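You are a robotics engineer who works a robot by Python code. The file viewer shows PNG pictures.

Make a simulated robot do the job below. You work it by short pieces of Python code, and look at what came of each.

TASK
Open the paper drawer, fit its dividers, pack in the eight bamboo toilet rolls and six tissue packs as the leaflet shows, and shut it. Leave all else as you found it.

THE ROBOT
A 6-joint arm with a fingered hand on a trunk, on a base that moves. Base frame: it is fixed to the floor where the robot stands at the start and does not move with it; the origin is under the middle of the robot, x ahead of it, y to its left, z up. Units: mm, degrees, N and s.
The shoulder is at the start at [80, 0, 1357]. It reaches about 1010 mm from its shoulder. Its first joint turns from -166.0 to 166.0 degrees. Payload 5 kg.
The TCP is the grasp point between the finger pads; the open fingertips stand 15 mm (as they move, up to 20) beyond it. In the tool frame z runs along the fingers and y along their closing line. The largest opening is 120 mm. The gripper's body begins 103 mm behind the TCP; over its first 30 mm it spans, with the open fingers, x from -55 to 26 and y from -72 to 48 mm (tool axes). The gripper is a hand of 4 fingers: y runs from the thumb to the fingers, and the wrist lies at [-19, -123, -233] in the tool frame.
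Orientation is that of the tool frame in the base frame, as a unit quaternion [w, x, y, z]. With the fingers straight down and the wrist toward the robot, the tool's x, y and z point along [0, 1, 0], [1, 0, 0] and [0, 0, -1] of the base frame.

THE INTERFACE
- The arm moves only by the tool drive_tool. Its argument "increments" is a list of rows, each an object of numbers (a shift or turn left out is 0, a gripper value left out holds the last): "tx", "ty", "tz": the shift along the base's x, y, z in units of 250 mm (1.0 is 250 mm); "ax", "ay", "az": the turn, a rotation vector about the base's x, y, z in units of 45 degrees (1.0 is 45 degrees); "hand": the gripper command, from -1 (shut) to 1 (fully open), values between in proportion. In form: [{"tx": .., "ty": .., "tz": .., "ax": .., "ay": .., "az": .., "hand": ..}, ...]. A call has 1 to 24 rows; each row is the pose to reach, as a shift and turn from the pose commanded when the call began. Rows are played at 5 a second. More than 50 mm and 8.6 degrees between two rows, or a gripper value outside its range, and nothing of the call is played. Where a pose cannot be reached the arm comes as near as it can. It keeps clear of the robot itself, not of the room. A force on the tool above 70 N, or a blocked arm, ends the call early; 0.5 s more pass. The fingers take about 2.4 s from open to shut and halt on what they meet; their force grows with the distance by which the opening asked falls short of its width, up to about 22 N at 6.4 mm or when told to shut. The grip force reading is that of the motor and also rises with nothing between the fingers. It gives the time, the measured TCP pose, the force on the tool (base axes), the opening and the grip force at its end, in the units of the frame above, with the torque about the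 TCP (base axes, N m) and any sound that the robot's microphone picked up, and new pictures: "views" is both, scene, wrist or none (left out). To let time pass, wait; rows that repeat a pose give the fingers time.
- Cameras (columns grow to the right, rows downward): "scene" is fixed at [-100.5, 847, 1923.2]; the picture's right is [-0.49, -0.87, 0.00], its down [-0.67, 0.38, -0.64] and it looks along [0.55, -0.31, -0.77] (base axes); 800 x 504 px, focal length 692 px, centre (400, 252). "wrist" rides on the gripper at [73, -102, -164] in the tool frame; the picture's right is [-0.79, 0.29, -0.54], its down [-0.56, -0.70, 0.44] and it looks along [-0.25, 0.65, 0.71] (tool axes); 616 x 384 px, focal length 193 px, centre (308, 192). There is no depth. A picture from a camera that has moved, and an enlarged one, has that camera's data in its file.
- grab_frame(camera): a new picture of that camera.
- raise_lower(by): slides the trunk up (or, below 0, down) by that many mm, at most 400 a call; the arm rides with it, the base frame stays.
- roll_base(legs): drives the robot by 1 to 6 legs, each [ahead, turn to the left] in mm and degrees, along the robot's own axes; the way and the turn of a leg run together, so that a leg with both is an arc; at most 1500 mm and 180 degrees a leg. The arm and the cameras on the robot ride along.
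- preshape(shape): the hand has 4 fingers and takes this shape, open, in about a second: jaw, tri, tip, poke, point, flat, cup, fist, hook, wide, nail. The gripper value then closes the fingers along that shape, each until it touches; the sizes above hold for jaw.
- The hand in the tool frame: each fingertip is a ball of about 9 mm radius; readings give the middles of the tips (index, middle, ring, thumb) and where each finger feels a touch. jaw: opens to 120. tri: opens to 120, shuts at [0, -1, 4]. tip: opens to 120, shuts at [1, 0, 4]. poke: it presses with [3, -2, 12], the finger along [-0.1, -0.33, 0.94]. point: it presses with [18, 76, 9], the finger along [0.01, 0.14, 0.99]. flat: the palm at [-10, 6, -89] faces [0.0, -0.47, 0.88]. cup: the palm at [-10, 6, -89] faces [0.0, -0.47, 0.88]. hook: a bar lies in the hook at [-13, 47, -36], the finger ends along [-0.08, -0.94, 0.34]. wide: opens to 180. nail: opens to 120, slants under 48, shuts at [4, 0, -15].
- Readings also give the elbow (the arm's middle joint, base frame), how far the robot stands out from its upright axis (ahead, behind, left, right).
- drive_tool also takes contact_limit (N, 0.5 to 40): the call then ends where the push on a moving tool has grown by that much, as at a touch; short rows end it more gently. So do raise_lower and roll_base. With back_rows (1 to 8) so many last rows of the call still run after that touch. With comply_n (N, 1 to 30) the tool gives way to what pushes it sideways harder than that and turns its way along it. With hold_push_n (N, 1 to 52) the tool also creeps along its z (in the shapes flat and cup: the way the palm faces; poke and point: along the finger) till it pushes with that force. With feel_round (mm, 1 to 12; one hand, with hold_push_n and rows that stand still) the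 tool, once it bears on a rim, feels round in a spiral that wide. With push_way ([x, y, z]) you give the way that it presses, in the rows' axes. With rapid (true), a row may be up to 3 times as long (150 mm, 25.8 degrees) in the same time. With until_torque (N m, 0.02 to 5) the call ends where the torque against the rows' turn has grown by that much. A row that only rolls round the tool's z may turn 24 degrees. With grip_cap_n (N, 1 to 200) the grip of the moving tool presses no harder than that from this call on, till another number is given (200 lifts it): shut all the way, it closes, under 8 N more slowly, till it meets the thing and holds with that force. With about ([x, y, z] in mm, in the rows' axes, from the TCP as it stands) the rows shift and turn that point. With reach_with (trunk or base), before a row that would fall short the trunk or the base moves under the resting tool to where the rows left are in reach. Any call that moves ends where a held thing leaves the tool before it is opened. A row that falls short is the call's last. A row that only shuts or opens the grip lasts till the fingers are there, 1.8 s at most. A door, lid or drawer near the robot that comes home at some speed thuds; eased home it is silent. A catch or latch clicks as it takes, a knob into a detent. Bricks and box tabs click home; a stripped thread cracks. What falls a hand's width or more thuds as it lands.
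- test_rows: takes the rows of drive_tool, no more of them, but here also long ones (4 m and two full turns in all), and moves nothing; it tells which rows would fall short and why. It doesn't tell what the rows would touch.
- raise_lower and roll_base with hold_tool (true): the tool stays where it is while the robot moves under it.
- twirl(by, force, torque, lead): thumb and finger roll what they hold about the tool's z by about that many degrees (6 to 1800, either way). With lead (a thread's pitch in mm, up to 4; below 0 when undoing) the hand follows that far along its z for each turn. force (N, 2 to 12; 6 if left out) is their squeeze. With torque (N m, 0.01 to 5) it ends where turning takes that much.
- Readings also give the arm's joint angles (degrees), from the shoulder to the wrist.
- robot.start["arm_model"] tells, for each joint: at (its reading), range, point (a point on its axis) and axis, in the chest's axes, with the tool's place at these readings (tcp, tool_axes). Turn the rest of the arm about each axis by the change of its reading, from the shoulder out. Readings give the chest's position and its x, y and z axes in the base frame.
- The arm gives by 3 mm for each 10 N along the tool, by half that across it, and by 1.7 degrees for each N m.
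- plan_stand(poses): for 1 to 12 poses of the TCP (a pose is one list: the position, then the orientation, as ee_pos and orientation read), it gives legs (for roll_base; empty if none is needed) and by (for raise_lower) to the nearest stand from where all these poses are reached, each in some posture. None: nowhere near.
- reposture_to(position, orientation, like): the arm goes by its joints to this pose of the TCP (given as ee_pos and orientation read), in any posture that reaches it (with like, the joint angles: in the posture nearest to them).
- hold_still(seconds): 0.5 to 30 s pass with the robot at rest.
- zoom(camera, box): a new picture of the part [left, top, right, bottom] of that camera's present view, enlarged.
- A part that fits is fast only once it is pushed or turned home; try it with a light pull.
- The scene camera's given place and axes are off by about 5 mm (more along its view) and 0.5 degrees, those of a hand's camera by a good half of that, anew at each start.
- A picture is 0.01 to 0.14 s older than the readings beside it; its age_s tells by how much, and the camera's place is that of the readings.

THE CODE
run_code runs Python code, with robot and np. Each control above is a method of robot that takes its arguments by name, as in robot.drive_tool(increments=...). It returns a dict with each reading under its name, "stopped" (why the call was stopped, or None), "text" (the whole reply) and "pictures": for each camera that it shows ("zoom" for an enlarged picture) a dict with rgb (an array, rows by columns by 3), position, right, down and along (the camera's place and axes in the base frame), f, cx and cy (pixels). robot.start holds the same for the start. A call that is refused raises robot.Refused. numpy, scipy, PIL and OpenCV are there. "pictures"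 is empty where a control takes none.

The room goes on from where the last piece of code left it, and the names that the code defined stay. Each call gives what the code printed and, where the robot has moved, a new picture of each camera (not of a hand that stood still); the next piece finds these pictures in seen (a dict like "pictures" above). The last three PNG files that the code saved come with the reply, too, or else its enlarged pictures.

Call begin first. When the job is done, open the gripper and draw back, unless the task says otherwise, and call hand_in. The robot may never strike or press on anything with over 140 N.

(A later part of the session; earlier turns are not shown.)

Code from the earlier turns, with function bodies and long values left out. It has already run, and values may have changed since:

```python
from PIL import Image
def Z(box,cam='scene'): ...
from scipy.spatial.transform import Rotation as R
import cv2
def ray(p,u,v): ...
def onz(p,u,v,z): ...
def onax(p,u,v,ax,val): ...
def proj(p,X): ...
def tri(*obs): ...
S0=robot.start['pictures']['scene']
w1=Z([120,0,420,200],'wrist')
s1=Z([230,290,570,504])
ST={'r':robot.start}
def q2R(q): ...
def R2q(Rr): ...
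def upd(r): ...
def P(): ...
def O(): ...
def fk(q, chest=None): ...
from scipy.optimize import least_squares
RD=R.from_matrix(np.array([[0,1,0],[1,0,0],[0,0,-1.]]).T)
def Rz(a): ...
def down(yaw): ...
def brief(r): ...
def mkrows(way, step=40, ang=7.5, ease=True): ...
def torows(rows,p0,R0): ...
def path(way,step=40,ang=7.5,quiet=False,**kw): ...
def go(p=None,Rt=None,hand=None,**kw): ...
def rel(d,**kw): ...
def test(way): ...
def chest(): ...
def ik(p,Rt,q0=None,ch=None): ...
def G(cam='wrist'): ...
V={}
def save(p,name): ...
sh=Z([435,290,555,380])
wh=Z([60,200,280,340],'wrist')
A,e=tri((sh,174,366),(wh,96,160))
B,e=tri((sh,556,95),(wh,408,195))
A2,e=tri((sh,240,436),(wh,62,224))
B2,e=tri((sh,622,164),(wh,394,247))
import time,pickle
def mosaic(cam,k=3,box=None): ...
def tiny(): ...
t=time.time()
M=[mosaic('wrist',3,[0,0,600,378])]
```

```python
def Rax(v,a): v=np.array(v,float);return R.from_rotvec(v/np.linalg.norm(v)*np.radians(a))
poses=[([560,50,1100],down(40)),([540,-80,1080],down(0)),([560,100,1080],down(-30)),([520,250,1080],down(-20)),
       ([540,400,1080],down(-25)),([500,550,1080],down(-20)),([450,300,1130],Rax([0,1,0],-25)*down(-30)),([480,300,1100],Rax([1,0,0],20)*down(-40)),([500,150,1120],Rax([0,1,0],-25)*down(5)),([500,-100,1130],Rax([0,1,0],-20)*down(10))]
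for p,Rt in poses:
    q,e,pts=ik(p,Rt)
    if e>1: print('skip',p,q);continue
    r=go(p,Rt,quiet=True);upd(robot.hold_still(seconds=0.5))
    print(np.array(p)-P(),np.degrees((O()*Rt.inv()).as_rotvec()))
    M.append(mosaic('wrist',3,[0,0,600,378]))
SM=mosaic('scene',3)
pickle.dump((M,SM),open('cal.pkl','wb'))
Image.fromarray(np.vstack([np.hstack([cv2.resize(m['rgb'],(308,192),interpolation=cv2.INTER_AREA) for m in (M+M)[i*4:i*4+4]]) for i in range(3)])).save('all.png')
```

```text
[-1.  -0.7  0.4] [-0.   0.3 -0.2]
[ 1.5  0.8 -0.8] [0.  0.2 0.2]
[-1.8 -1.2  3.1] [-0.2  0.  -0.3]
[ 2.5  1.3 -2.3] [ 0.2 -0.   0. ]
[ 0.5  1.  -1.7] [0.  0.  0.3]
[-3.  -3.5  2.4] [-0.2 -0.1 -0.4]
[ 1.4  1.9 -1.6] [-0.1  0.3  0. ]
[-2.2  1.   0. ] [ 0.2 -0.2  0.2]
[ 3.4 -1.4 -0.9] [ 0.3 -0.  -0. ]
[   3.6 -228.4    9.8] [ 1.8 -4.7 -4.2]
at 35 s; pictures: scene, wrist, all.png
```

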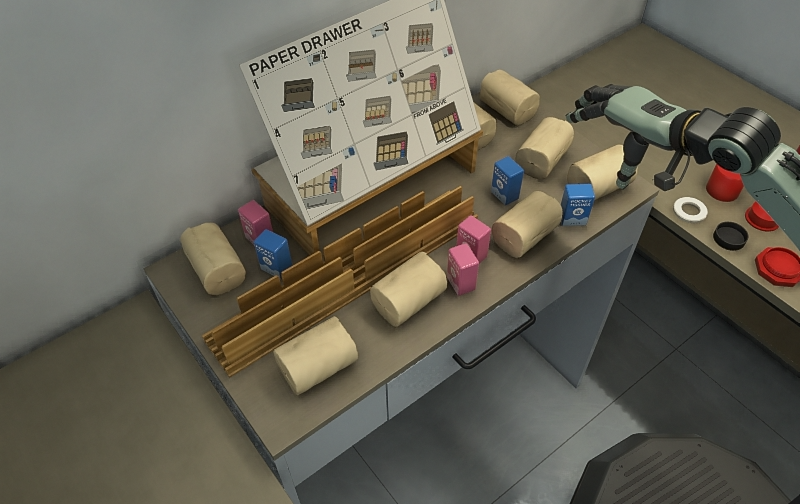

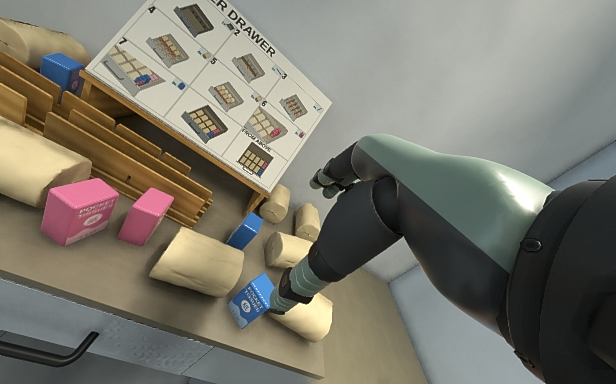

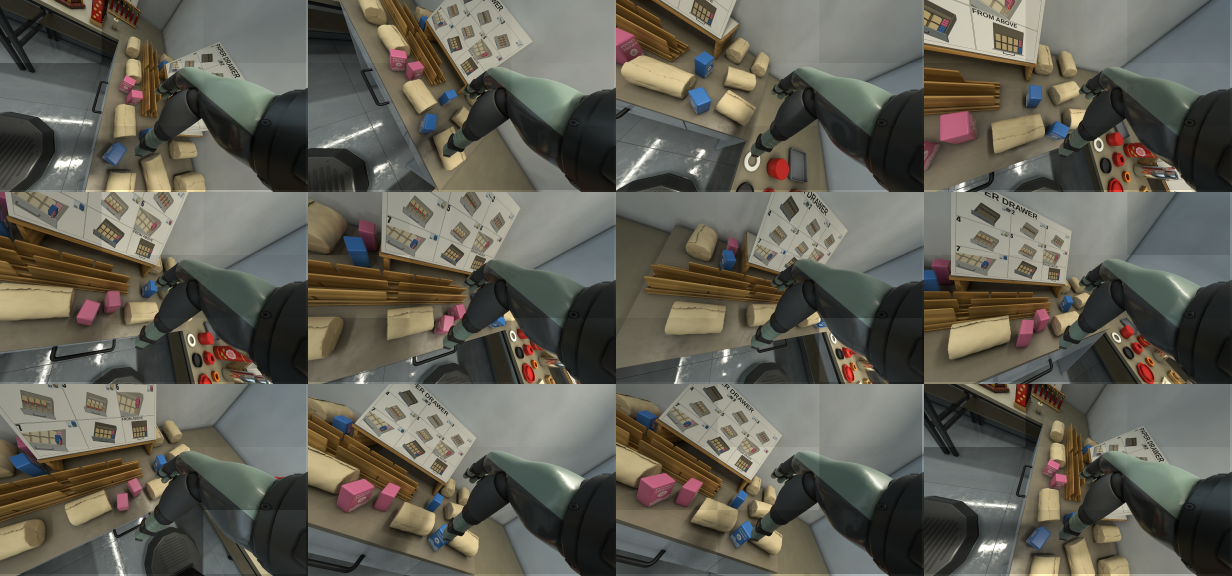

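```python
test([([500,-100,1130],Rax([0,1,0],-20)*down(10),None)])
print(ST['r']['joint angles'])
# hand mask in the wrist view
poly=np.array([[300,180],[355,130],[410,130],[560,180],[616,165],[616,384],[490,384],[400,260],[300,315],[262,320],[265,285],[310,235],[325,200]])
HM=np.ones((384*3,616*3),np.uint8)*255;cv2.fillPoly(HM,[poly*3],0)
# leaflet plane from rough corners
print(tri((SM,306*3,222*3),(M[0],995,384)), tri((SM,239*3,65*3),(M[0],1318,250)))
sift=cv2.SIFT_create(nfeatures=6000,contrastThreshold=0.015)
def feats(m):
    g=cv2.cvtColor(m['rgb'],cv2.COLOR_RGB2GRAY)
    k,d=sift.detectAndCompute(g,HM if m['cam']=='wrist' else None)
    return np.array([p.pt for p in k])+0.5-0.25,d
VS=M+[SM];F=[feats(m) for m in VS]
bf=cv2.BFMatcher();MT={}
for i in range(len(VS)):
    row=[]
    for j in range(i+1,len(VS)):
        ms=[a for a,b in bf.knnMatch(F[i][1],F[j][1],k=2) if a.distance<0.75*b.distance]
        good=[]
        for a in ms:
            X,e=tri((VS[i],*F[i][0][a.queryIdx]),(VS[j],*F[j][0][a.trainIdx]))
            if max(e)<8 and 300<X[0]<1100 and -300<X[1]<900 and 700<X[2]<1350: good.append((a.queryIdx,a.trainIdx))
        MT[i,j]=good;row.append(len(good))
    print(i,row)
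```

```text
would fall short: row 1 (row 1: the arm would meet the robot's body; short by 227.0 mm and 6.0 degrees; another posture of the arm reaches the last pose; with reach_with the robot looks for a place from which the rows are in reach)
fingertips at the last pose, as now bent (base frame): [[565.0, -80.0, 1149.0], [570.0, -101.0, 1149.0], [571.0, -123.0, 1155.0], [438.0, -111.0, 1105.0]]
[-24.9, -16.2, 0.0, 138.4, -20.8, -63.8, 17.4]
(array([709.7, 582.8, 985.9]), [7.1, 7.1]) (array([ 858.1,  608.9, 1241.1]), [5.5, 5.5])
0 [104, 21, 13, 7, 2, 27, 8, 19, 8, 6, 45]
1 [69, 61, 207, 205, 154, 204, 210, 170, 153, 183]
2 [106, 15, 0, 1, 11, 7, 19, 17, 8]
3 [81, 18, 2, 40, 45, 45, 38, 35]
4 [200, 62, 280, 386, 123, 142, 98]
5 [178, 202, 216, 96, 94, 151]
6 [43, 43, 29, 30, 129]
7 [179, 320, 319, 144]
8 [100, 104, 139]
9 [929, 197]
10 [167]
11 []
at 35 s; pictures: scene, wrist
```

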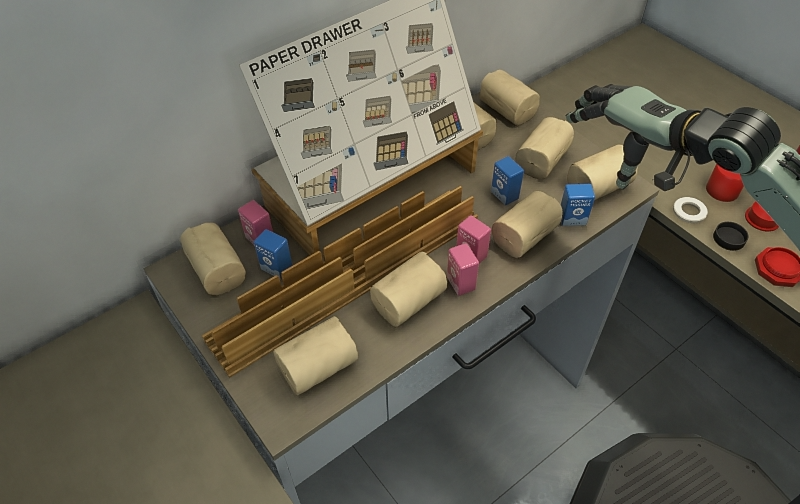

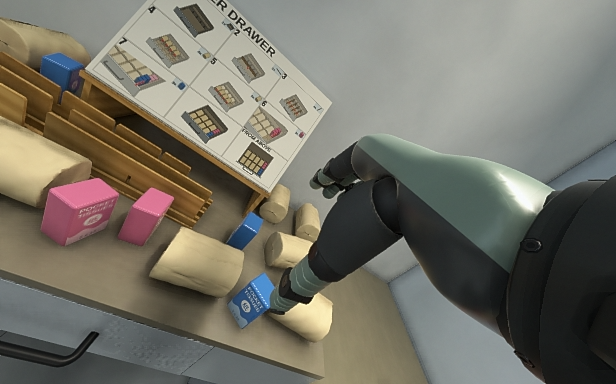

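```python
par={}
def find(a):
    while par.setdefault(a,a)!=a:
        par[a]=par[par[a]];a=par[a]
    return a
for (i,j),g in MT.items():
    for a,b in g: par[find((i,a))]=find((j,b))
tr={}
for k in list(par): tr.setdefault(find(k),[]).append(k)
tr=[t for t in tr.values() if len(set(v for v,_ in t))==len(t) and len(t)>=3]
print(len(tr))
def camR(p):
    A=np.array([p['right'],p['down'],p['along']]).T;U,_,Vt=np.linalg.svd(A);return U@Vt
def bundle(VS,obs,x0=None,sp=1.2,sr=0.15):
    vi=obs[:,0].astype(int);ti=obs[:,1].astype(int);uv=obs[:,2:4];nt=ti.max()+1;n=len(VS)
    R0=np.array([camR(m) for m in VS]);P0=np.array([m['position'] for m in VS]);isw=np.array([m['cam']=='wrist' for m in VS])
    f=np.array([m['f'] for m in VS])[vi];c=np.array([[m['cx'],m['cy']] for m in VS])[vi]
    dl=np.c_[(uv-c)/f[:,None],np.ones(len(uv))];dl/=np.linalg.norm(dl,axis=1)[:,None]
    def cams(x):
        e=np.where(isw[:,None],x[:6],x[6:12]);nz=x[12:].reshape(n,6)*isw[:,None]
        Rr=R.from_rotvec(np.radians(nz[:,3:])).as_matrix()@R0@R.from_rotvec(np.radians(e[:,3:])).as_matrix()
        lever=P0-np.array([m['tcp'] for m in VS])
        Pp=P0+np.einsum('nij,nj->ni',R0,e[:,:3])+nz[:,:3]+np.cross(np.radians(nz[:,3:]),lever)
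        return Rr,Pp
    def pts(x):
        Rr,Pp=cams(x);d=np.einsum('nij,nj->ni',Rr[vi],dl);Mx=np.eye(3)-d[:,:,None]*d[:,None,:]
        A=np.zeros((nt,3,3))+np.eye(3)*1e-9;b=np.zeros((nt,3));np.add.at(A,ti,Mx);np.add.at(b,ti,np.einsum('nij,nj->ni',Mx,Pp[vi]))
        X=np.linalg.solve(A,b[:,:,None])[:,:,0]
        l=np.einsum('nji,nj->ni',Rr[vi],X[ti]-Pp[vi])
        return X,l[:,:2]/l[:,2:]*f[:,None]+c-uv
    pr=np.r_[[3,3,3,.3,.3,.3],[5,5,8,.5,.5,.5],np.tile([sp]*3+[sr]*3,n)]
    def fun(x):
        r=pts(x)[1];m=np.linalg.norm(r,axis=1)+1e-9
        return np.r_[(r*(np.sqrt(np.log1p((m/0.8)**2))/m)[:,None]).ravel(),x/pr]
    s=least_squares(fun,np.zeros(12+6*n) if x0 is None else x0,max_nfev=60)
    X,r=pts(s.x);return s,X,r
obs=np.array([[v,k,*F[v][0][a]] for k,t in enumerate(tr) for v,a in t])
s,X,res=bundle(VS,obs)
np.set_printoptions(precision=2)
print(s.x[:12]);print(s.x[12:].reshape(-1,6));print(np.median(np.linalg.norm(res,axis=1)))
print(np.sqrt(np.diag(np.linalg.inv(s.jac.T@s.jac)))[:12])
```

```text
713
[ 0.04  1.46 -2.74 -0.21 -0.06  0.15  1.96  3.01 11.45 -0.28 -0.2   0.36]
[[-0.15 -0.03  0.66 -0.   -0.05  0.02]
 [ 0.2  -0.29  0.63 -0.   -0.    0.03]
 [-0.21 -0.67 -0.47  0.05  0.06 -0.04]
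 [-0.52  1.22  0.9  -0.06 -0.    0.08]
 [-0.45 -0.48 -0.83 -0.05  0.05  0.  ]
 [ 0.5   0.81 -0.54 -0.01 -0.12 -0.01]
 [-0.08  0.29  0.03  0.06  0.02  0.02]
 [ 0.51 -0.1  -0.22  0.03  0.03 -0.04]
 [-0.2  -0.84 -0.11 -0.06  0.01 -0.05]
 [ 0.4   0.28 -0.55  0.02  0.09  0.02]
 [ 0.04 -0.07  0.79  0.08 -0.02 -0.02]
 [ 0.    0.    0.    0.    0.    0.  ]]
0.4320475989142875
[1.05 0.96 1.3  0.09 0.09 0.1  2.25 2.11 2.97 0.09 0.09 0.11]
at 35 s; pictures: none, as the robot has not moved
```

```python
CX=s.x.copy()
def cal(p,cam=None,nz=None):
    if p.get('cal'): return p
    cam=cam or p.get('cam') or ('scene' if abs(p['position'][2]-1923.2)<1 else 'wrist')
    e=CX[:6] if cam=='wrist' else CX[6:12];R0=camR(p);o=dict(p)
    Rr=R0@R.from_rotvec(np.radians(e[3:])).as_matrix();Pp=np.array(p['position'])+R0@e[:3]
    if nz is not None:
        Rr=R.from_rotvec(np.radians(nz[3:])).as_matrix()@Rr;Pp=Pp+nz[:3]+np.cross(np.radians(nz[3:]),p['position']-p['tcp'])
    o.update(position=Pp,right=Rr[:,0],down=Rr[:,1],along=Rr[:,2],cal=True,cam=cam);return o
MC=[cal(m,nz=CX[12+6*i:18+6*i]) for i,m in enumerate(M)];SC=cal(SM)
def Z(box,cam='scene'): return cal(robot.zoom(camera=cam,box=[float(b) for b in box])['pictures']['zoom'],cam)
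def G(cam='wrist'): return cal(robot.grab_frame(camera=cam)['pictures'][cam],cam)
shc,whc=cal(sh),cal(wh)
for a,b in [((174,366),(96,160)),((556,95),(408,195)),((240,436),(62,224)),((622,164),(394,247))]:
    print(tri((shc,*a),(whc,*b)))
print(tri((cal(w1),278,287),(cal(s1),372,307)),tri((cal(w1),330,196),(cal(s1),368,221)))
def crop(p,X,half=60,k=3):
    u,v=proj(p,X);u0,v0=int(u-half),int(v-half)
    Mx=np.array([[k,0,-k*u0+(k-1)/2],[0,k,-k*v0+(k-1)/2]],float)
    o=dict(p);o['rgb']=cv2.warpAffine(p['rgb'],Mx,(2*half*k,2*half*k),flags=cv2.INTER_CUBIC)
    o['f']=p['f']*k;o['cx']=(p['cx']-u0)*k;o['cy']=(p['cy']-v0)*k;return o
def strip(ps,name='s.png'):
    # side by side; returns views whose pixel coordinates are those of the strip
    out=[];x=0;H=max(p['rgb'].shape[0] for p in ps);ims=[]
    for p in ps:
        o=dict(p);o['cx']=p['cx']+x;x+=p['rgb'].shape[1];out.append(o)
        ims.append(np.pad(p['rgb'],((0,H-p['rgb'].shape[0]),(0,0),(0,0))))
    Image.fromarray(np.hstack(ims)).save(name);return out
c1=strip([crop(p,[389,801,875],50) for p in (SC,MC[0],MC[1])],'c1.png')
c2=strip([crop(p,[535,-140,875],50) for p in (SC,MC[2],MC[9])],'c2.png')
```

```text
(array([445.61, 425.8 , 773.67]), [0.6, 0.6])
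(array([471.75, 248.58, 773.85]), [0.6, 0.6])
(array([411.47, 419.92, 772.02]), [0.7, 0.7])
(array([437.52, 243.07, 769.69]), [0.4, 0.4])
(array([423.87, 582.17, 700.25]), [1.1, 1.1]) (array([423.33, 582.15, 843.55]), [1.4, 1.4])
at 35 s; pictures: c1.png, c2.png
```

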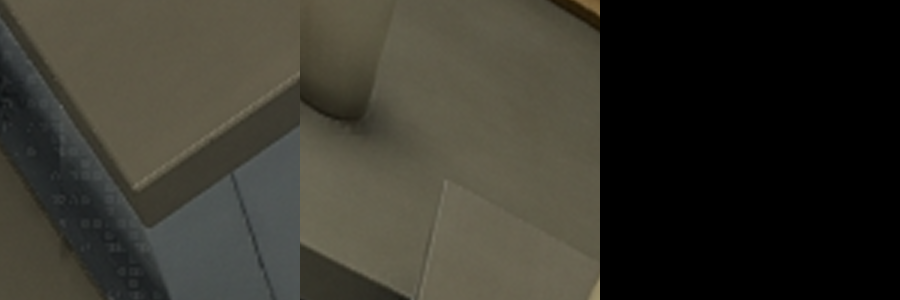

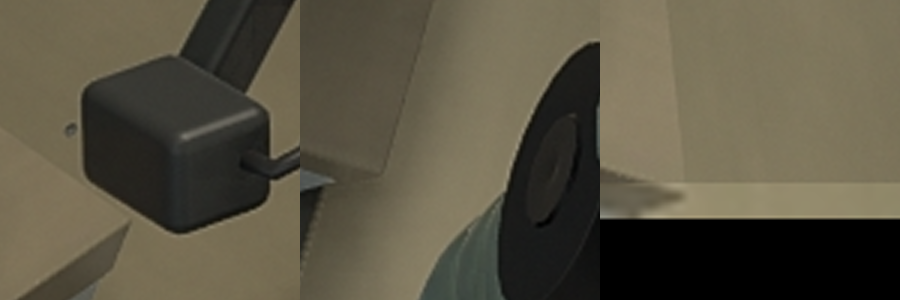

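```python
CL,e=tri((c1[0],137,190),(c1[1],446,180));print(CL,e)
CR,e=tri((c2[0],131,220),(c2[1],384,175));print(CR,e)
print('yaw',np.degrees(np.arctan2(CR[0]-CL[0],CL[1]-CR[1])),np.linalg.norm(CR-CL))
YAW=float(np.degrees(np.arctan2(CR[0]-CL[0],CL[1]-CR[1])))
def D(u,v,z): return Rz(YAW).apply([u,v,z])
def toD(X): return Rz(-YAW).apply(np.array(X,float))
print(toD(CL),toD(CR))
for X in ([445.6,425.8,773.7],[471.75,248.58,773.85],[411.47,419.92,772.02],[437.52,243.07,769.69],[423.87,582.17,700.25]): print(toD(X))
def ortho(p,z,u0,u1,v0,v1,s=1.0,grid=50):
    # top view: u up, v to the left
    us=u1-(np.arange(int((u1-u0)*s))+.5)/s;vs=v1-(np.arange(int((v1-v0)*s))+.5)/s
    Vv,Uu=np.meshgrid(vs,us);X=Rz(YAW).apply(np.c_[Uu.ravel(),Vv.ravel(),np.full(Uu.size,z)])
    d=X-p['position'];w=d@p['along'];w[w<1]=1e-3
    mx=(p['cx']+p['f']*(d@p['right'])/w-.5).reshape(Uu.shape).astype(np.float32);my=(p['cy']+p['f']*(d@p['down'])/w-.5).reshape(Uu.shape).astype(np.float32)
    im=cv2.remap(p['rgb'],mx,my,cv2.INTER_LINEAR)
    if grid:
        for u in np.arange(np.ceil(u0/grid)*grid,u1,grid):
            y=int((u1-u)*s);cv2.putText(im,str(int(u)),(2,y-2),0,.35,(0,255,255))
            for v in np.arange(np.ceil(v0/grid)*grid,v1,grid):
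                x=int((v1-v)*s);cv2.drawMarker(im,(x,y),(0,255,255),0,5)
        for v in np.arange(np.ceil(v0/grid)*grid,v1,grid): cv2.putText(im,str(int(v)),(int((v1-v)*s)+2,10),0,.35,(0,255,255))
    return im
Image.fromarray(ortho(SC,CL[2],400,1050,-300,800,1.1)).save('o.png')
```

```text
[390.18 805.25 861.18] [0.0, 0.0]
[ 528.76 -133.    861.  ] [0.0, 0.0]
yaw 8.401814434607541 948.4299607845719
[503.65 739.6  861.18] [ 503.65 -208.83  861.  ]
[503.03 356.12 773.7 ]
[503.01 176.98 773.85]
[468.41 355.29 772.02]
[468.34 176.53 769.69]
[504.38 513.99 700.25]
at 35 s; pictures: o.png
```

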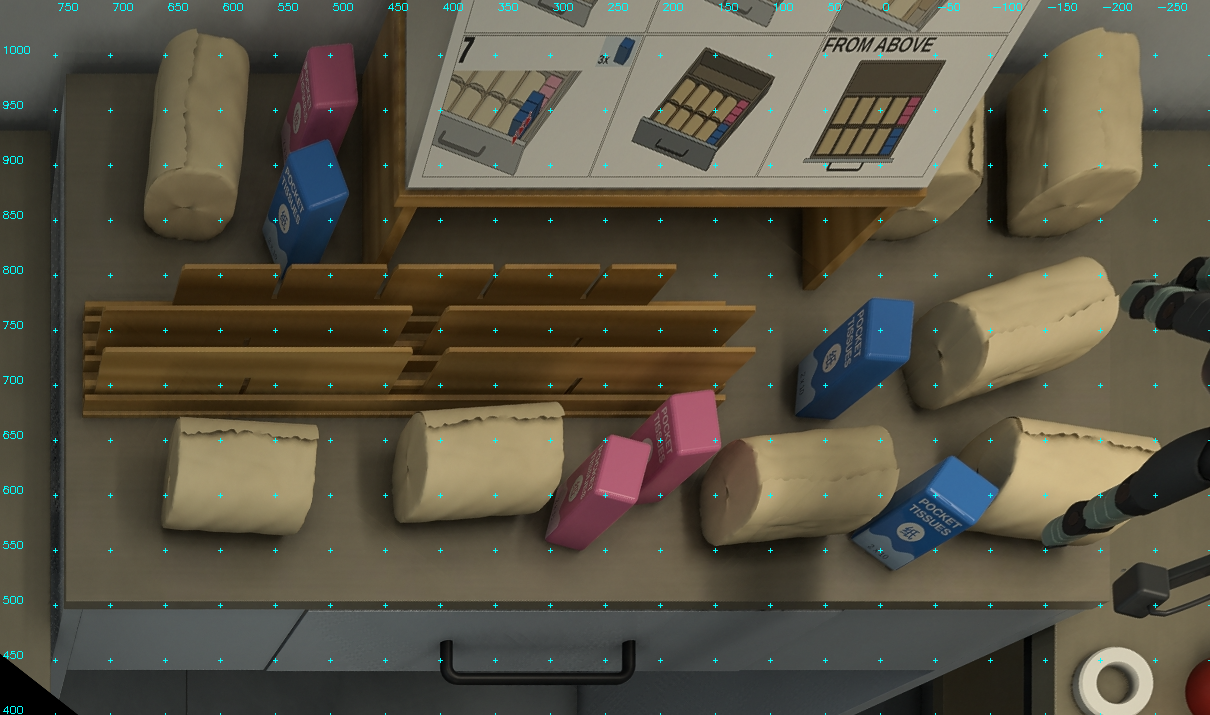

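```python
path([([520,200,1100],down(10),None),([300,480,1080],down(70),None),([100,520,1080],down(100),None)])
la=G();save(la,'la.png')
path([([400,400,1080],down(40),None),([560,0,1100],down(-10),None),([450,-300,1150],down(-60),None)])
lb=G();save(lb,'lb.png')
```

```text
clock:39.7 | ee_pos:[101.4, 522.4, 1079.8] | wrist_force:[0.7, -0.3, 0.1] | ft_torque:[-0.01, 0.0, 0.01] | finger_gap:119.7 | grip_force:0.1 | joint angles:[-81.4, 10.4, 0.0, 116.1, 10.7, -90.8, -14.8] | elbow:[92.9, 111.4, 1141.0] | STOP: None
    ["joints allow a turn about the tool's z of: [90.0, -70.0]"]
clock:47.2 | ee_pos:[449.9, -299.9, 1152.7] | wrist_force:[-0.3, -0.2, -0.4] | ft_torque:[-0.02, 0.02, 0.0] | finger_gap:119.7 | grip_force:0.2 | joint angles:[35.0, 10.8, 0.0, 130.9, -15.3, -106.6, 16.3] | elbow:[172.8, -63.6, 1138.2] | STOP: None
    ["joints allow a turn about the tool's z of: [30.0, -70.0]"]
at 47 s; pictures: scene, wrist, la.png, lb.png
```

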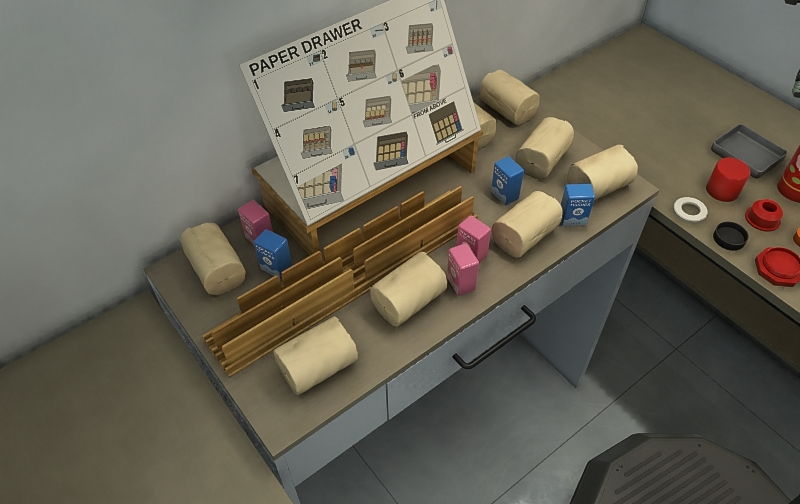

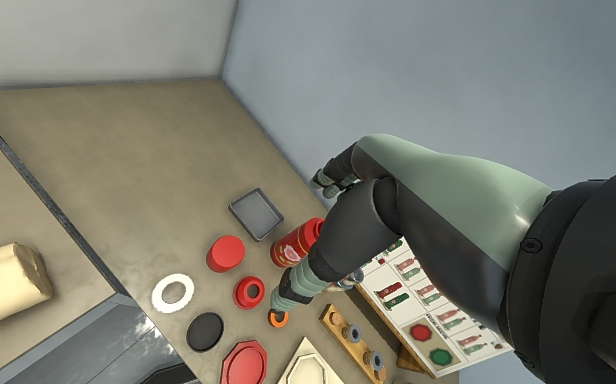

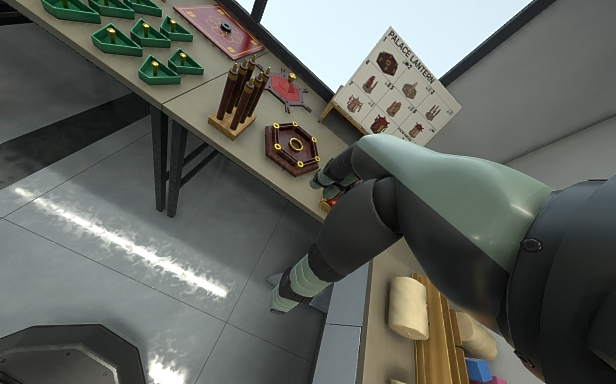

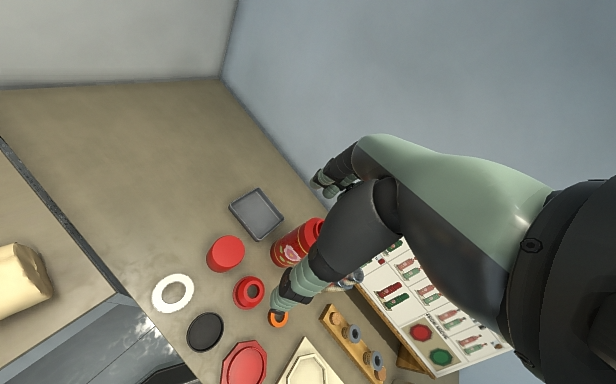

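```python
S0c=cal(S0)
X,e=tri((S0c,690,209),(lb,173,293));print('ring',toD(X),e);zt=X[2]-8
print('right table edge',toD(onz(S0c,655,207,zt)),toD(onz(S0c,799,306,zt)),toD(onz(lb,130,293,zt)),toD(onz(lb,203,383,zt)))
X,e=tri((la,160,215),(MC[0],143,420));print('left leg',toD(X),e)
X,e=tri((la,172,217),(MC[0],195,432));print('left leg',toD(X),e)
for z in (750,800): print('left edge',z,toD(onz(la,20,0,z)),toD(onz(la,163,103,z)),toD(onz(la,325,215,z)),toD(onz(S0c,285,490,z)))
path([([560,0,1100],down(-10),None),([500,200,1100],down(10),None)])
```

```text
ring [ 449.3  -265.29  809.85] [0.2, 0.2]
right table edge [ 503.03 -218.63  801.85] [ 161.91 -228.38  801.85] [ 498.97 -218.94  801.85] [ 284.12 -218.84  801.85]
left leg [-184.74  736.63   55.6 ] [0.9, 0.9]
left leg [-148.3   769.11    8.42] [3.0, 3.0]
left edge 750 [-575.42  798.47  750.  ] [-223.11  795.79  750.  ] [367.08 808.71 750.  ] [490.81 743.38 750.  ]
left edge 800 [-506.6   757.73  800.  ] [-189.85  755.33  800.  ] [340.74 766.94 800.  ] [470.87 747.88 800.  ]
clock:50.8 | ee_pos:[500.4, 197.7, 1098.9] | wrist_force:[0.2, 0.2, 0.3] | ft_torque:[0.03, 0.01, 0.0] | finger_gap:119.7 | grip_force:0.1 | joint angles:[-27.7, 3.7, 0.0, 128.5, -10.8, -96.8, 13.1] | elbow:[139.0, 30.4, 1132.7] | STOP: None
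    ["joints allow a turn about the tool's z of: [50.0, -80.0]"]
at 51 s; pictures: scene, wrist
```

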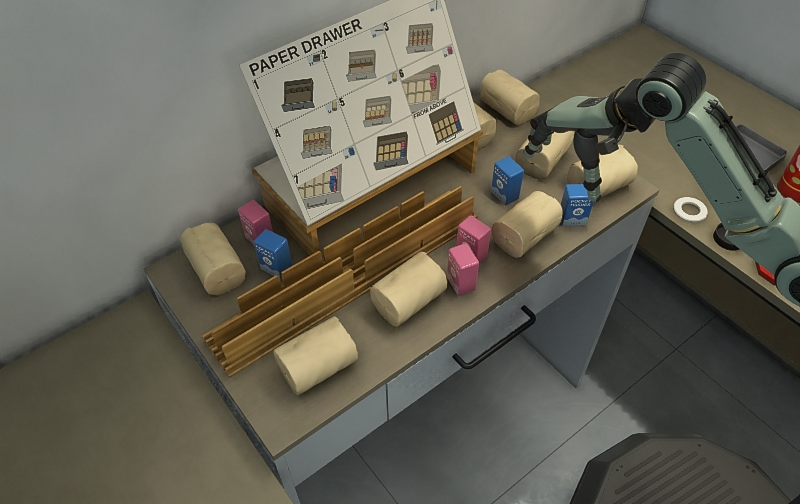

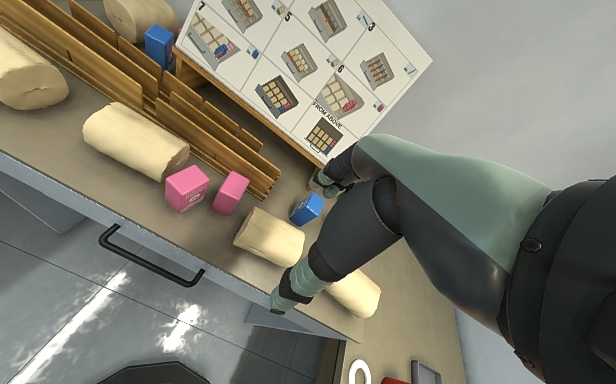

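```python
path([([300,450,1130],down(70),None),([0,520,1130],down(130),None),([-330,400,1130],down(190),None)])
```

```text
clock:57.3 | ee_pos:[-331.9, 401.1, 1128.2] | wrist_force:[-0.4, -1.1, -1.2] | ft_torque:[0.02, 0.01, 0.04] | finger_gap:119.9 | grip_force:0.2 | joint angles:[-123.7, 28.9, 0.0, 96.1, 35.0, -105.4, -51.0] | elbow:[-51.1, 191.1, 1199.3] | STOP: None
    ["joints allow a turn about the tool's z of: [10.0, -20.0]"]
at 57 s; pictures: scene, wrist
```

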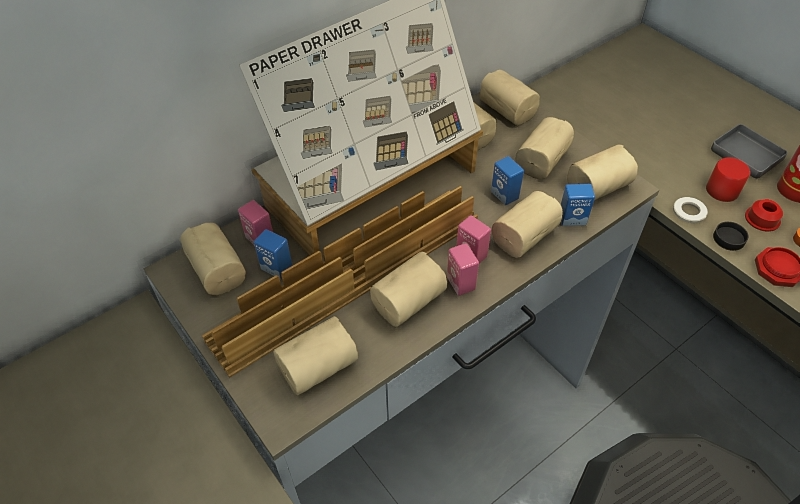

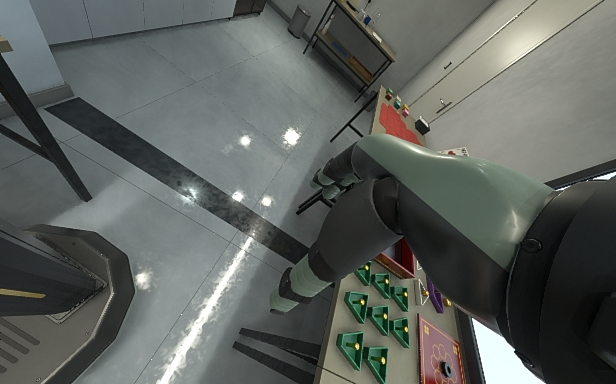

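```python
path([([0,520,1130],down(130),None),([300,440,1100],down(65),None)],quiet=True)
def base():
    x,y,h=ST['r']['robot x, y, heading'];d=toD([x,y,0]);return np.array([d[0],d[1],h-YAW])
def roll(legs,**kw):
    r=upd(robot.roll_base(legs=[[float(a),float(b)] for a,b in legs],**kw));brief(r);print('base',base());return r
roll([[0,-31.6],[-420,0]])
```

```text
clock:66.1 | ee_pos:[127.9, 438.2, 1100.2] | wrist_force:[-0.3, 1.2, -0.5] | ft_torque:[0.03, 0.06, 0.02] | finger_gap:119.9 | grip_force:0.0 | joint angles:[-59.7, 7.4, 0.0, 124.2, 3.2, -94.5, -3.9] | elbow:[-210.8, 216.7, 1135.8] | STOP: None
base [-323.87  268.3   -39.6 ]
at 66 s; pictures: scene, wrist
```

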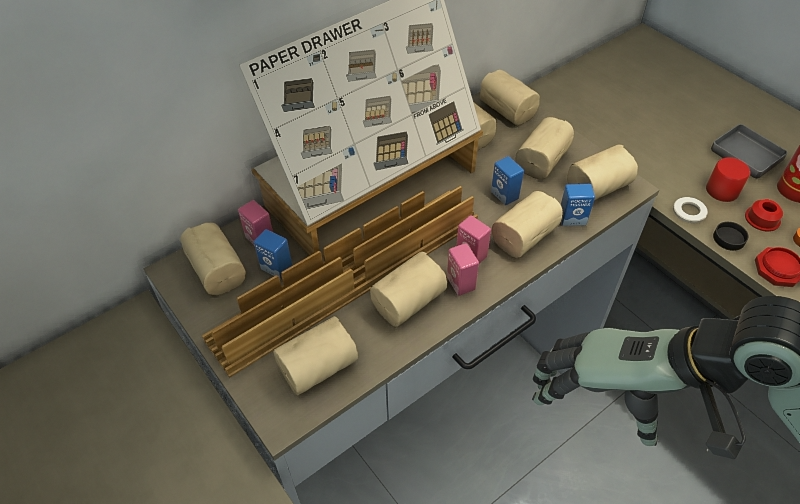

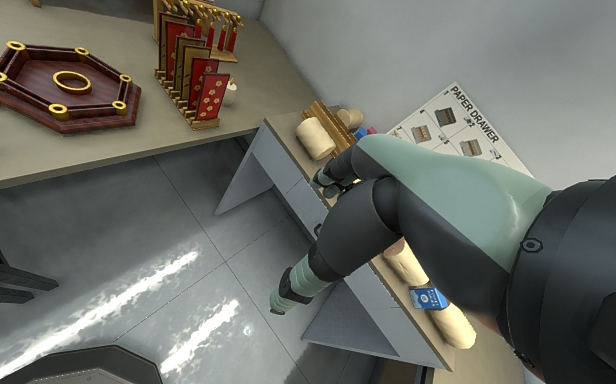

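```python
go(D(180,266,1080),down(YAW-20),quiet=True)
roll([[0,39.6]],hold_tool=True)
p=D(330,266,1080);d=p-S0c['position'];d/=np.linalg.norm(d)
x=-d;z=D(0.9,0.45,0);z=z-x*(z@x);z/=np.linalg.norm(z);y=np.cross(z,x)
Rs=R.from_matrix(np.c_[x,y,z]);q,e,pts=ik(p,Rs);print(q,e,pts[3],pts[5])
test([(p,Rs,None)])
```

```text
clock:74.1 | ee_pos:[141.0, 289.3, 1081.6] | wrist_force:[-0.2, -0.2, 0.8] | ft_torque:[-0.01, 0.01, -0.01] | finger_gap:119.9 | grip_force:0.1 | joint angles:[-4.1, -3.3, 0.0, 132.9, -14.4, -94.9, 18.2] | elbow:[-261.9, 230.4, 1126.1] | STOP: None
base [-327.06  261.8     0.2 ]
[ 5.49 -3.27  0.   75.3  -1.97 40.27 60.08] 4.107881190862059e-13 [-261.67  228.35 1128.56] [ 49.19 245.97 986.79]
would fall short: row 1 (row 1: the arm would meet the robot's body; short by 79.0 mm and 48.0 degrees; another posture of the arm reaches the last pose; with reach_with the robot looks for a place from which the rows are in reach)
fingertips at the last pose, as now bent (base frame): [[317.0, 274.0, 1128.0], [327.0, 263.0, 1112.0], [331.0, 248.0, 1095.0], [257.0, 357.0, 1036.0]]
at 74 s; pictures: scene, wrist
```

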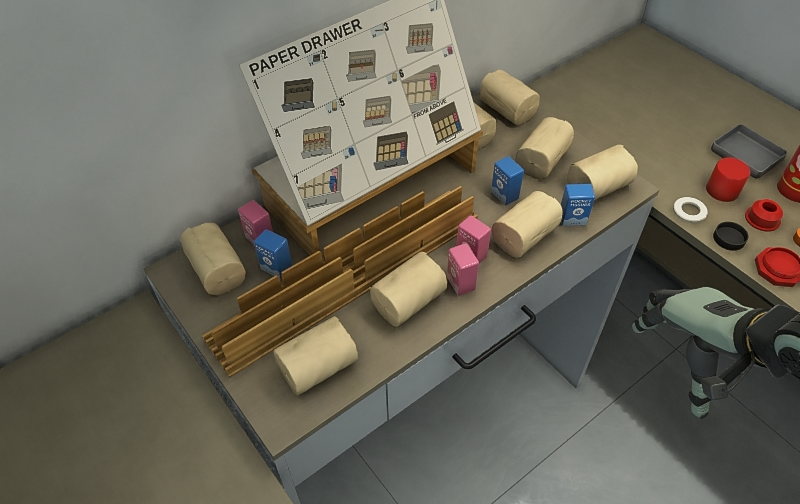

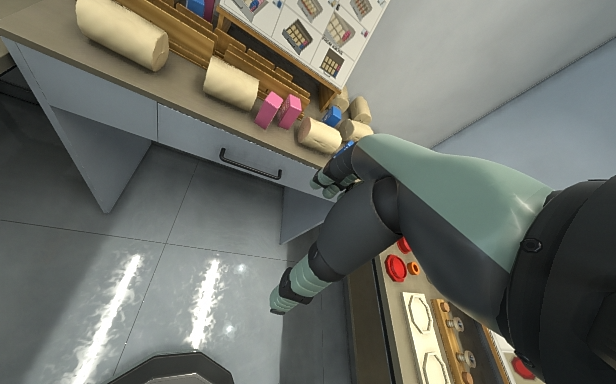

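```python
def plan(way,ch=None,verbose=True,start=None):
    rows=mkrows(way,60,12);q=np.array(ST['r']['joint angles']);Q=[];E=[];EL=[]
    for p,Rt,h in rows:
        q,e,pts=ik(p,Rt,q,ch);Q.append(q);E.append(e);EL.append(pts[3])
    Q=np.array(Q)
    if verbose: print('maxerr',round(max(E),1),'min',Q.min(0).round(),'max',Q.max(0).round(),'elbow zmin',round(min(e[2] for e in EL)))
    return max(E)<0.5 and Q[:,1].min()>-14
p=D(440,266,1100);d=p-S0c['position'];d/=np.linalg.norm(d)
x=-d;z=D(0.9,0.45,0);z=z-x*(z@x);z/=np.linalg.norm(z);y=np.cross(z,x)
Rs=R.from_matrix(np.c_[x,y,z])
way=[(D(400,266,1080),down(YAW),None),(p,Rs,None)]
def grip(gap=None,n=3,quiet=True,**kw):
    h=-1 if gap is None else gap/GMAX[ST['r']['shape']]*2-1
    r=upd(robot.drive_tool(increments=[{'hand':float(h)}]*n,**kw))
    if not quiet or r['stopped']: brief(r)
    return r
GMAX=dict(jaw=120,tri=120,tip=120,nail=120,wide=180)
def toolview(p,x=0,s=1.6,y0=-130,y1=130,z0=-170,z1=40):
    ys=y0+(np.arange(int((y1-y0)*s))+.5)/s;zs=z0+(np.arange(int((z1-z0)*s))+.5)/s
    Y,Zz=np.meshgrid(ys,zs);X=O().apply(np.c_[np.full(Y.size,x),Y.ravel(),Zz.ravel()])+P()
    d=X-p['position'];w=d@p['along']
    im=cv2.remap(p['rgb'],(p['cx']+p['f']*(d@p['right'])/w-.5).reshape(Y.shape).astype(np.float32),(p['cy']+p['f']*(d@p['down'])/w-.5).reshape(Y.shape).astype(np.float32),cv2.INTER_LINEAR)
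    for yy in range(-120,121,20):
        for zz in range(-160,41,20): cv2.drawMarker(im,(int((yy-y0)*s),int((zz-z0)*s)),(255,0,0) if yy==0 or zz==0 else (0,255,255),0,3)
    return im
def zat(X,half,cam='scene'):
    u,v=proj(S0c if cam=='scene' else G(),X);a=800/504
    return Z([u-half*a,v-half,u+half*a,v+half],cam)
if plan(way):
    path(way);ims=[]
    for g in (120,80,40,6):
        r=grip(g,n=4);print(g,r['finger_gap'],r['fingertips'])
        ims.append(toolview(zat(P()+O().apply([0,0,-60]),100)))
    Image.fromarray(np.vstack([np.hstack(ims[:2]),np.hstack(ims[2:])])).save('h.png')
```

```text
maxerr 23.9 min [  -2.    3.    0.   54.  -10.  -93. -108.] max [ 12.  24.   0. 125. 164. -22.  13.] elbow zmin 1133
at 74 s; pictures: none, as the robot has not moved
```

```python
for a in (-90,-60,-30,30,60,90,120):
    print(a,end=' ');plan([(D(400,266,1080),down(YAW),None),(p,Rax(x,a)*Rs,None)])
```

```text
-90 maxerr 248.9 min [ -22.    2.    0.   51. -129. -108.   -2.] max [  3.  29.   0. 125.   1. -21. 172.] elbow zmin 1132
-60 maxerr 191.1 min [ -21.    2.    0.   63. -134.  -93.   -2.] max [  4.  24.   0. 125.   3. -12. 172.] elbow zmin 1132
-30 maxerr 26.1 min [ -8.   3.   0.  12. -10. -93.  -2.] max [  7.  34.   0. 125.  35.  88.  47.] elbow zmin 1133
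30 maxerr 0.0 min [ -2.   3.   0.  64. -10. -93. -61.] max [ 18.  24.   0. 125. 111. -43.  13.] elbow zmin 1133
60 maxerr 0.0 min [ -2.   3.   0.  56. -10. -93. -38.] max [ 22.  32.   0. 125.  79. -69.  13.] elbow zmin 1133
90 maxerr 10.2 min [ -2.   3.   0.  12. -10. -93. -48.] max [ 19.  61.   0. 125.  62. -82.  13.] elbow zmin 1133
120 maxerr 77.8 min [ -2.   3.   0.  12. -10. -95. -42.] max [ 14.  66.   0. 125.  42. -82.  13.] elbow zmin 1133
at 74 s; pictures: none, as the robot has not moved
```

```python
way=[(D(400,266,1080),down(YAW),None),(p,Rax(x,45)*Rs,None)]
if plan(way):
    path(way);ims=[]
    for g in (120,80,40,6):
        r=grip(g,n=4);print(g,r['finger_gap'],r['fingertips'])
        ims.append(toolview(zat(P()+O().apply([0,0,-60]),100)))
    Image.fromarray(np.vstack([np.hstack(ims[:2]),np.hstack(ims[2:])])).save('h.png')
```

```text
maxerr 0.0 min [ -2.   3.   0.  63. -10. -93. -45.] max [ 21.  24.   0. 125.  91. -56.  13.] elbow zmin 1133
clock:78.2 | ee_pos:[395.7, 327.2, 1100.2] | wrist_force:[-0.3, 0.0, 0.1] | ft_torque:[0.01, 0.0, 0.02] | finger_gap:119.9 | grip_force:0.1 | joint angles:[21.2, 23.5, 0.0, 62.6, 91.7, -57.4, -45.6] | elbow:[-84.0, 183.6, 1176.8] | STOP: None
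    ["joints allow a turn about the tool's z of: [170.0, -30.0]"]
120 119.9 [[8.1, 67.8, 3.5], [-13.5, 69.3, 5.4], [-36.0, 69.8, -0.4], [0.7, -70.0, 2.3]]
80 81.4 [[8.1, 49.4, 4.6], [-14.0, 49.7, 5.4], [-35.1, 49.7, 0.7], [0.0, -50.2, 3.9]]
40 39.7 [[8.4, 29.1, 4.4], [-13.1, 28.7, 4.7], [-34.7, 29.8, -0.1], [1.8, -30.2, 3.9]]
6 6.5 [[7.6, 11.4, 4.6], [-13.5, 12.3, 5.1], [-35.3, 12.3, 0.1], [0.8, -12.4, 2.2]]
at 85 s; pictures: scene, wrist, h.png
```

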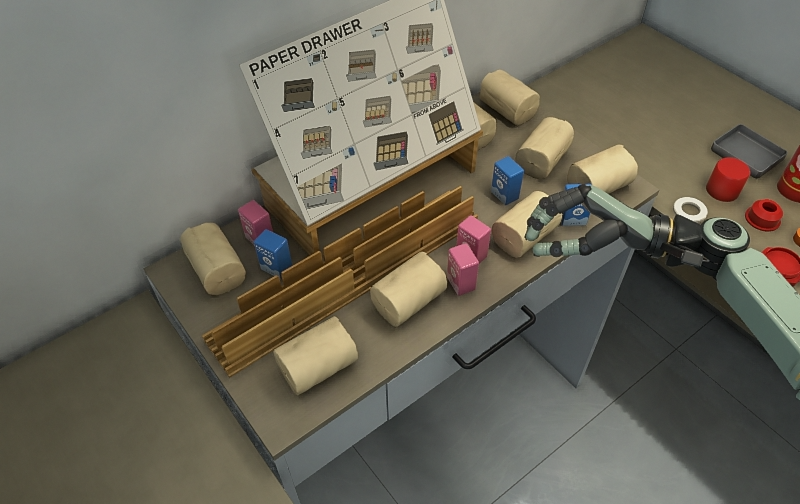

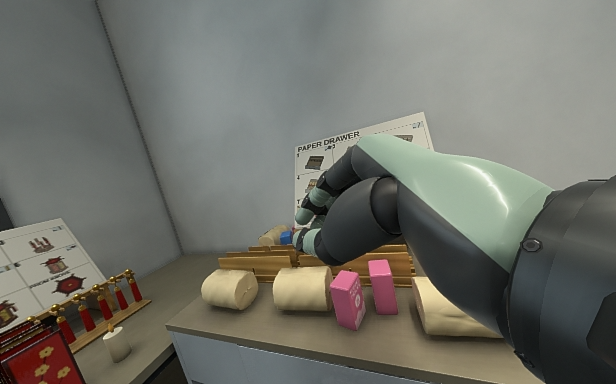

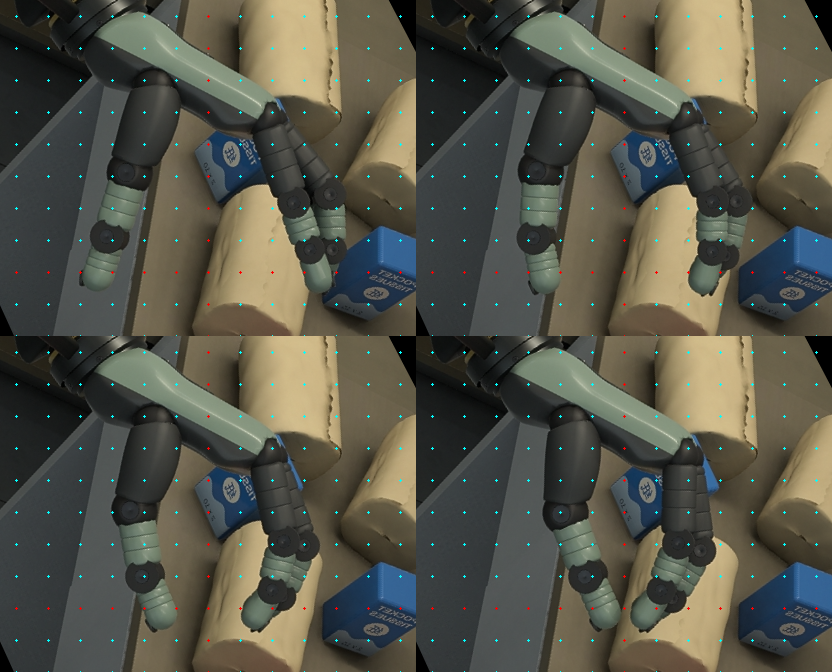

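```python
def tilt(th,yaw=0): # tool z is th degrees below horizontal, heading desk u + yaw
    return Rz(YAW+yaw)*Rax([0,1,0],-(90-th))*RD
print(toD(tilt(30).apply([0,0,1])),toD(tilt(30).apply([0,1,0])))
def chs(u,v,h,z): return (D(u,v,z),Rz(YAW+h).as_matrix())
for th in (30,):
  for bu in (-400,-500,-560):
    for zc in (950,1050,1250,1330):
        out=[]
        for u in (470,300,130):
            q,e,pts=ik(D(u,300,772),tilt(th),[0,10,0,90,0,-30 if zc<1100 else 40,0],chs(bu,262,0,zc));out.append((round(e),q[[1,3,4,5]].round()))
        print(th,bu,zc,out)
```

```text
[ 0.87  0.   -0.5 ] [ 0.5  -0.    0.87]
30 -400 950 [(0, array([ 29.,  97.,  -4., -29.])), (0, array([  9., 129.,  -5., -41.])), (36, array([-15., 147., -11., -31.]))]
30 -400 1050 [(0, array([ 23.,  88.,  -8., -15.])), (0, array([  1., 120.,  -7., -24.])), (0, array([-24., 141., -16., -21.]))]
30 -400 1250 [(0, array([25., 53.,  6., 20.])), (0, array([-3., 89., 16., 11.])), (0, array([-26., 108.,  21.,  16.]))]
30 -400 1330 [(8, array([39., 12.,  3., 46.])), (0, array([ 1., 71.,  7., 25.])), (0, array([-22.,  91.,  12.,  28.]))]
30 -500 950 [(0, array([ 42.,  73.,  -6., -18.])), (0, array([ 21., 112.,  -4., -35.])), (0, array([  1., 140.,  -5., -44.]))]
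30 -500 1050 [(0, array([ 39.,  62., -25.,  -4.])), (0, array([ 14., 103.,  -7., -20.])), (0, array([ -9., 130.,  -9., -24.]))]
30 -500 1250 [(28, array([48., 12.,  3., 34.])), (0, array([12., 71., 10., 14.])), (0, array([-12.,  98.,  19.,  12.]))]
30 -500 1330 [(73, array([45., 12.,  4., 34.])), (0, array([18., 48.,  5., 31.])), (0, array([-9., 81.,  9., 25.]))]
30 -560 950 [(0, array([ 53.,  51., -12.,  -7.])), (0, array([ 28., 100.,  -4., -30.])), (0, array([  8., 131.,  -5., -42.]))]
30 -560 1050 [(0, array([53., 34.,  9., 10.])), (0, array([ 22.,  91.,  -8., -16.])), (0, array([ -1., 121.,  -8., -24.]))]
30 -560 1250 [(74, array([52., 12.,  4., 28.])), (0, array([23., 56.,  6., 19.])), (0, array([-4., 91., 16., 11.]))]
30 -560 1330 [(116, array([48., 12.,  5., 29.])), (2, array([38., 12.,  3., 47.])), (0, array([-0., 73.,  7., 25.]))]
at 85 s; pictures: none, as the robot has not moved
```

```python
def lift(by,**kw):
    r=upd(robot.raise_lower(by=float(by),**kw));brief(r);print('chest',r['chest position']);return r
path([(D(400,266,1080),down(YAW),None),(D(400,266,1250),tilt(60),None)],quiet=True)
roll([[-155,0]])
lift(-400)
lift(950-ST['r']['chest position'][2])
way=[(D(300,280,772),tilt(30),None),(D(400,280,800),tilt(30),None)]
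if plan(way): path(way)
grip(36)
```

```text
clock:90.2 | ee_pos:[203.7, 297.8, 1248.3] | wrist_force:[0.9, -0.6, 0.1] | ft_torque:[-0.03, 0.0, 0.01] | finger_gap:6.5 | grip_force:0.0 | joint angles:[3.1, 18.3, 0.0, 120.2, 2.7, -71.6, -1.9] | elbow:[-272.2, 221.5, 1162.3] | STOP: None
base [-480.31  265.83    0.3 ]
clock:95.5 | ee_pos:[200.4, 297.5, 849.2] | wrist_force:[0.7, 0.6, -0.2] | ft_torque:[0.0, -0.02, 0.02] | finger_gap:6.5 | grip_force:0.1 | joint angles:[3.1, 18.2, 0.0, 119.9, 2.7, -71.2, -2.0] | elbow:[-270.9, 219.2, 763.8] | STOP: None
chest [-513.6, 191.9, 1138.7]
clock:98.4 | ee_pos:[200.7, 298.8, 661.9] | wrist_force:[0.6, 0.4, -0.7] | ft_torque:[0.04, 0.0, 0.0] | finger_gap:6.5 | grip_force:0.0 | joint angles:[3.1, 18.2, 0.0, 120.0, 2.7, -71.2, -2.0] | elbow:[-271.9, 220.6, 577.9] | STOP: None
chest [-511.7, 192.4, 949.7]
maxerr 0.0 min [  1.  17.   0.  98.   1. -61.  -2.] max [  3.  32.   0. 120.   2. -32.  -1.] elbow zmin 573
clock:100.6 | ee_pos:[352.7, 335.2, 801.3] | wrist_force:[0.1, 0.1, 0.3] | ft_torque:[-0.02, -0.01, -0.03] | finger_gap:6.5 | grip_force:0.1 | joint angles:[1.1, 31.9, 0.0, 97.7, 1.3, -32.7, -1.0] | elbow:[-190.3, 236.5, 623.7] | STOP: None
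    ["joints allow a turn about the tool's z of: [160.0, -170.0]"]
at 102 s; pictures: scene, wrist
```

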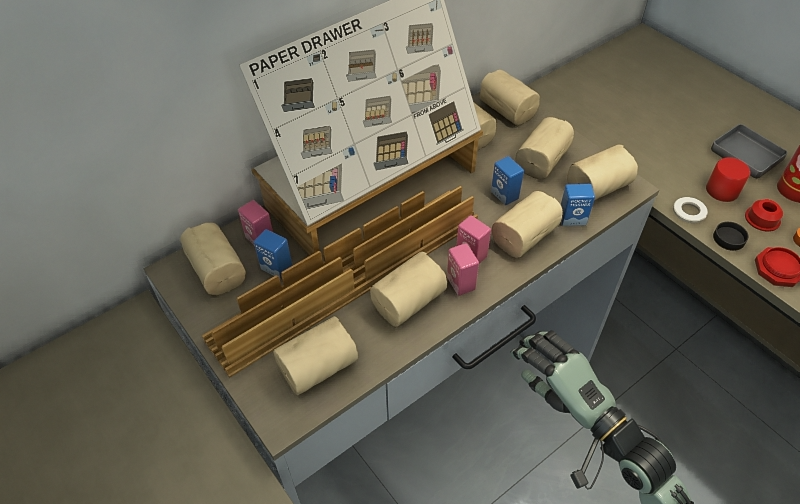

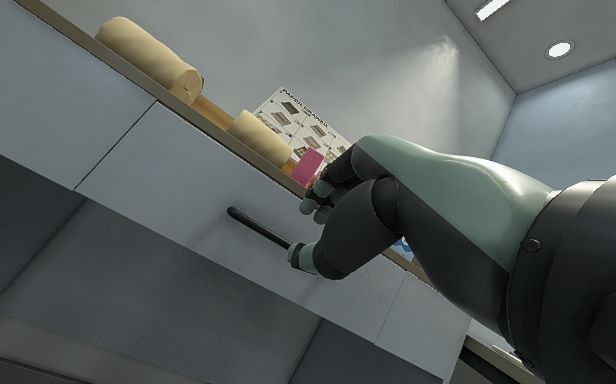

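```python
b=toD(onz(shc,430,300,773));print(b, toD(onz(shc,422,287,773)),toD(onz(shc,439,313,773)))
bar=np.array([b[0],272,773]);Rt=tilt(30);zt_=Rt.apply([0,0,1])
go(D(*bar)-40*zt_,Rt,quiet=True)
r=go(D(*bar)+3*zt_,Rt,contact_limit=5,step=10)
print(toD(P()))
```

```text
[468.29 269.85 773.  ] [473.79 268.43 773.  ] [462.61 270.99 773.  ]
clock:104.9 | ee_pos:[427.0, 337.3, 772.3] | wrist_force:[-0.8, -0.3, 0.9] | ft_torque:[0.03, -0.02, 0.02] | finger_gap:36.0 | grip_force:0.1 | joint angles:[1.8, 39.6, 0.0, 77.7, 4.1, -20.4, -3.7] | elbow:[-146.4, 241.7, 661.8] | STOP: None
    ["joints allow a turn about the tool's z of: [0.0, 0.0]"]
[471.7  271.29 772.3 ]
at 105 s; pictures: scene, wrist
```

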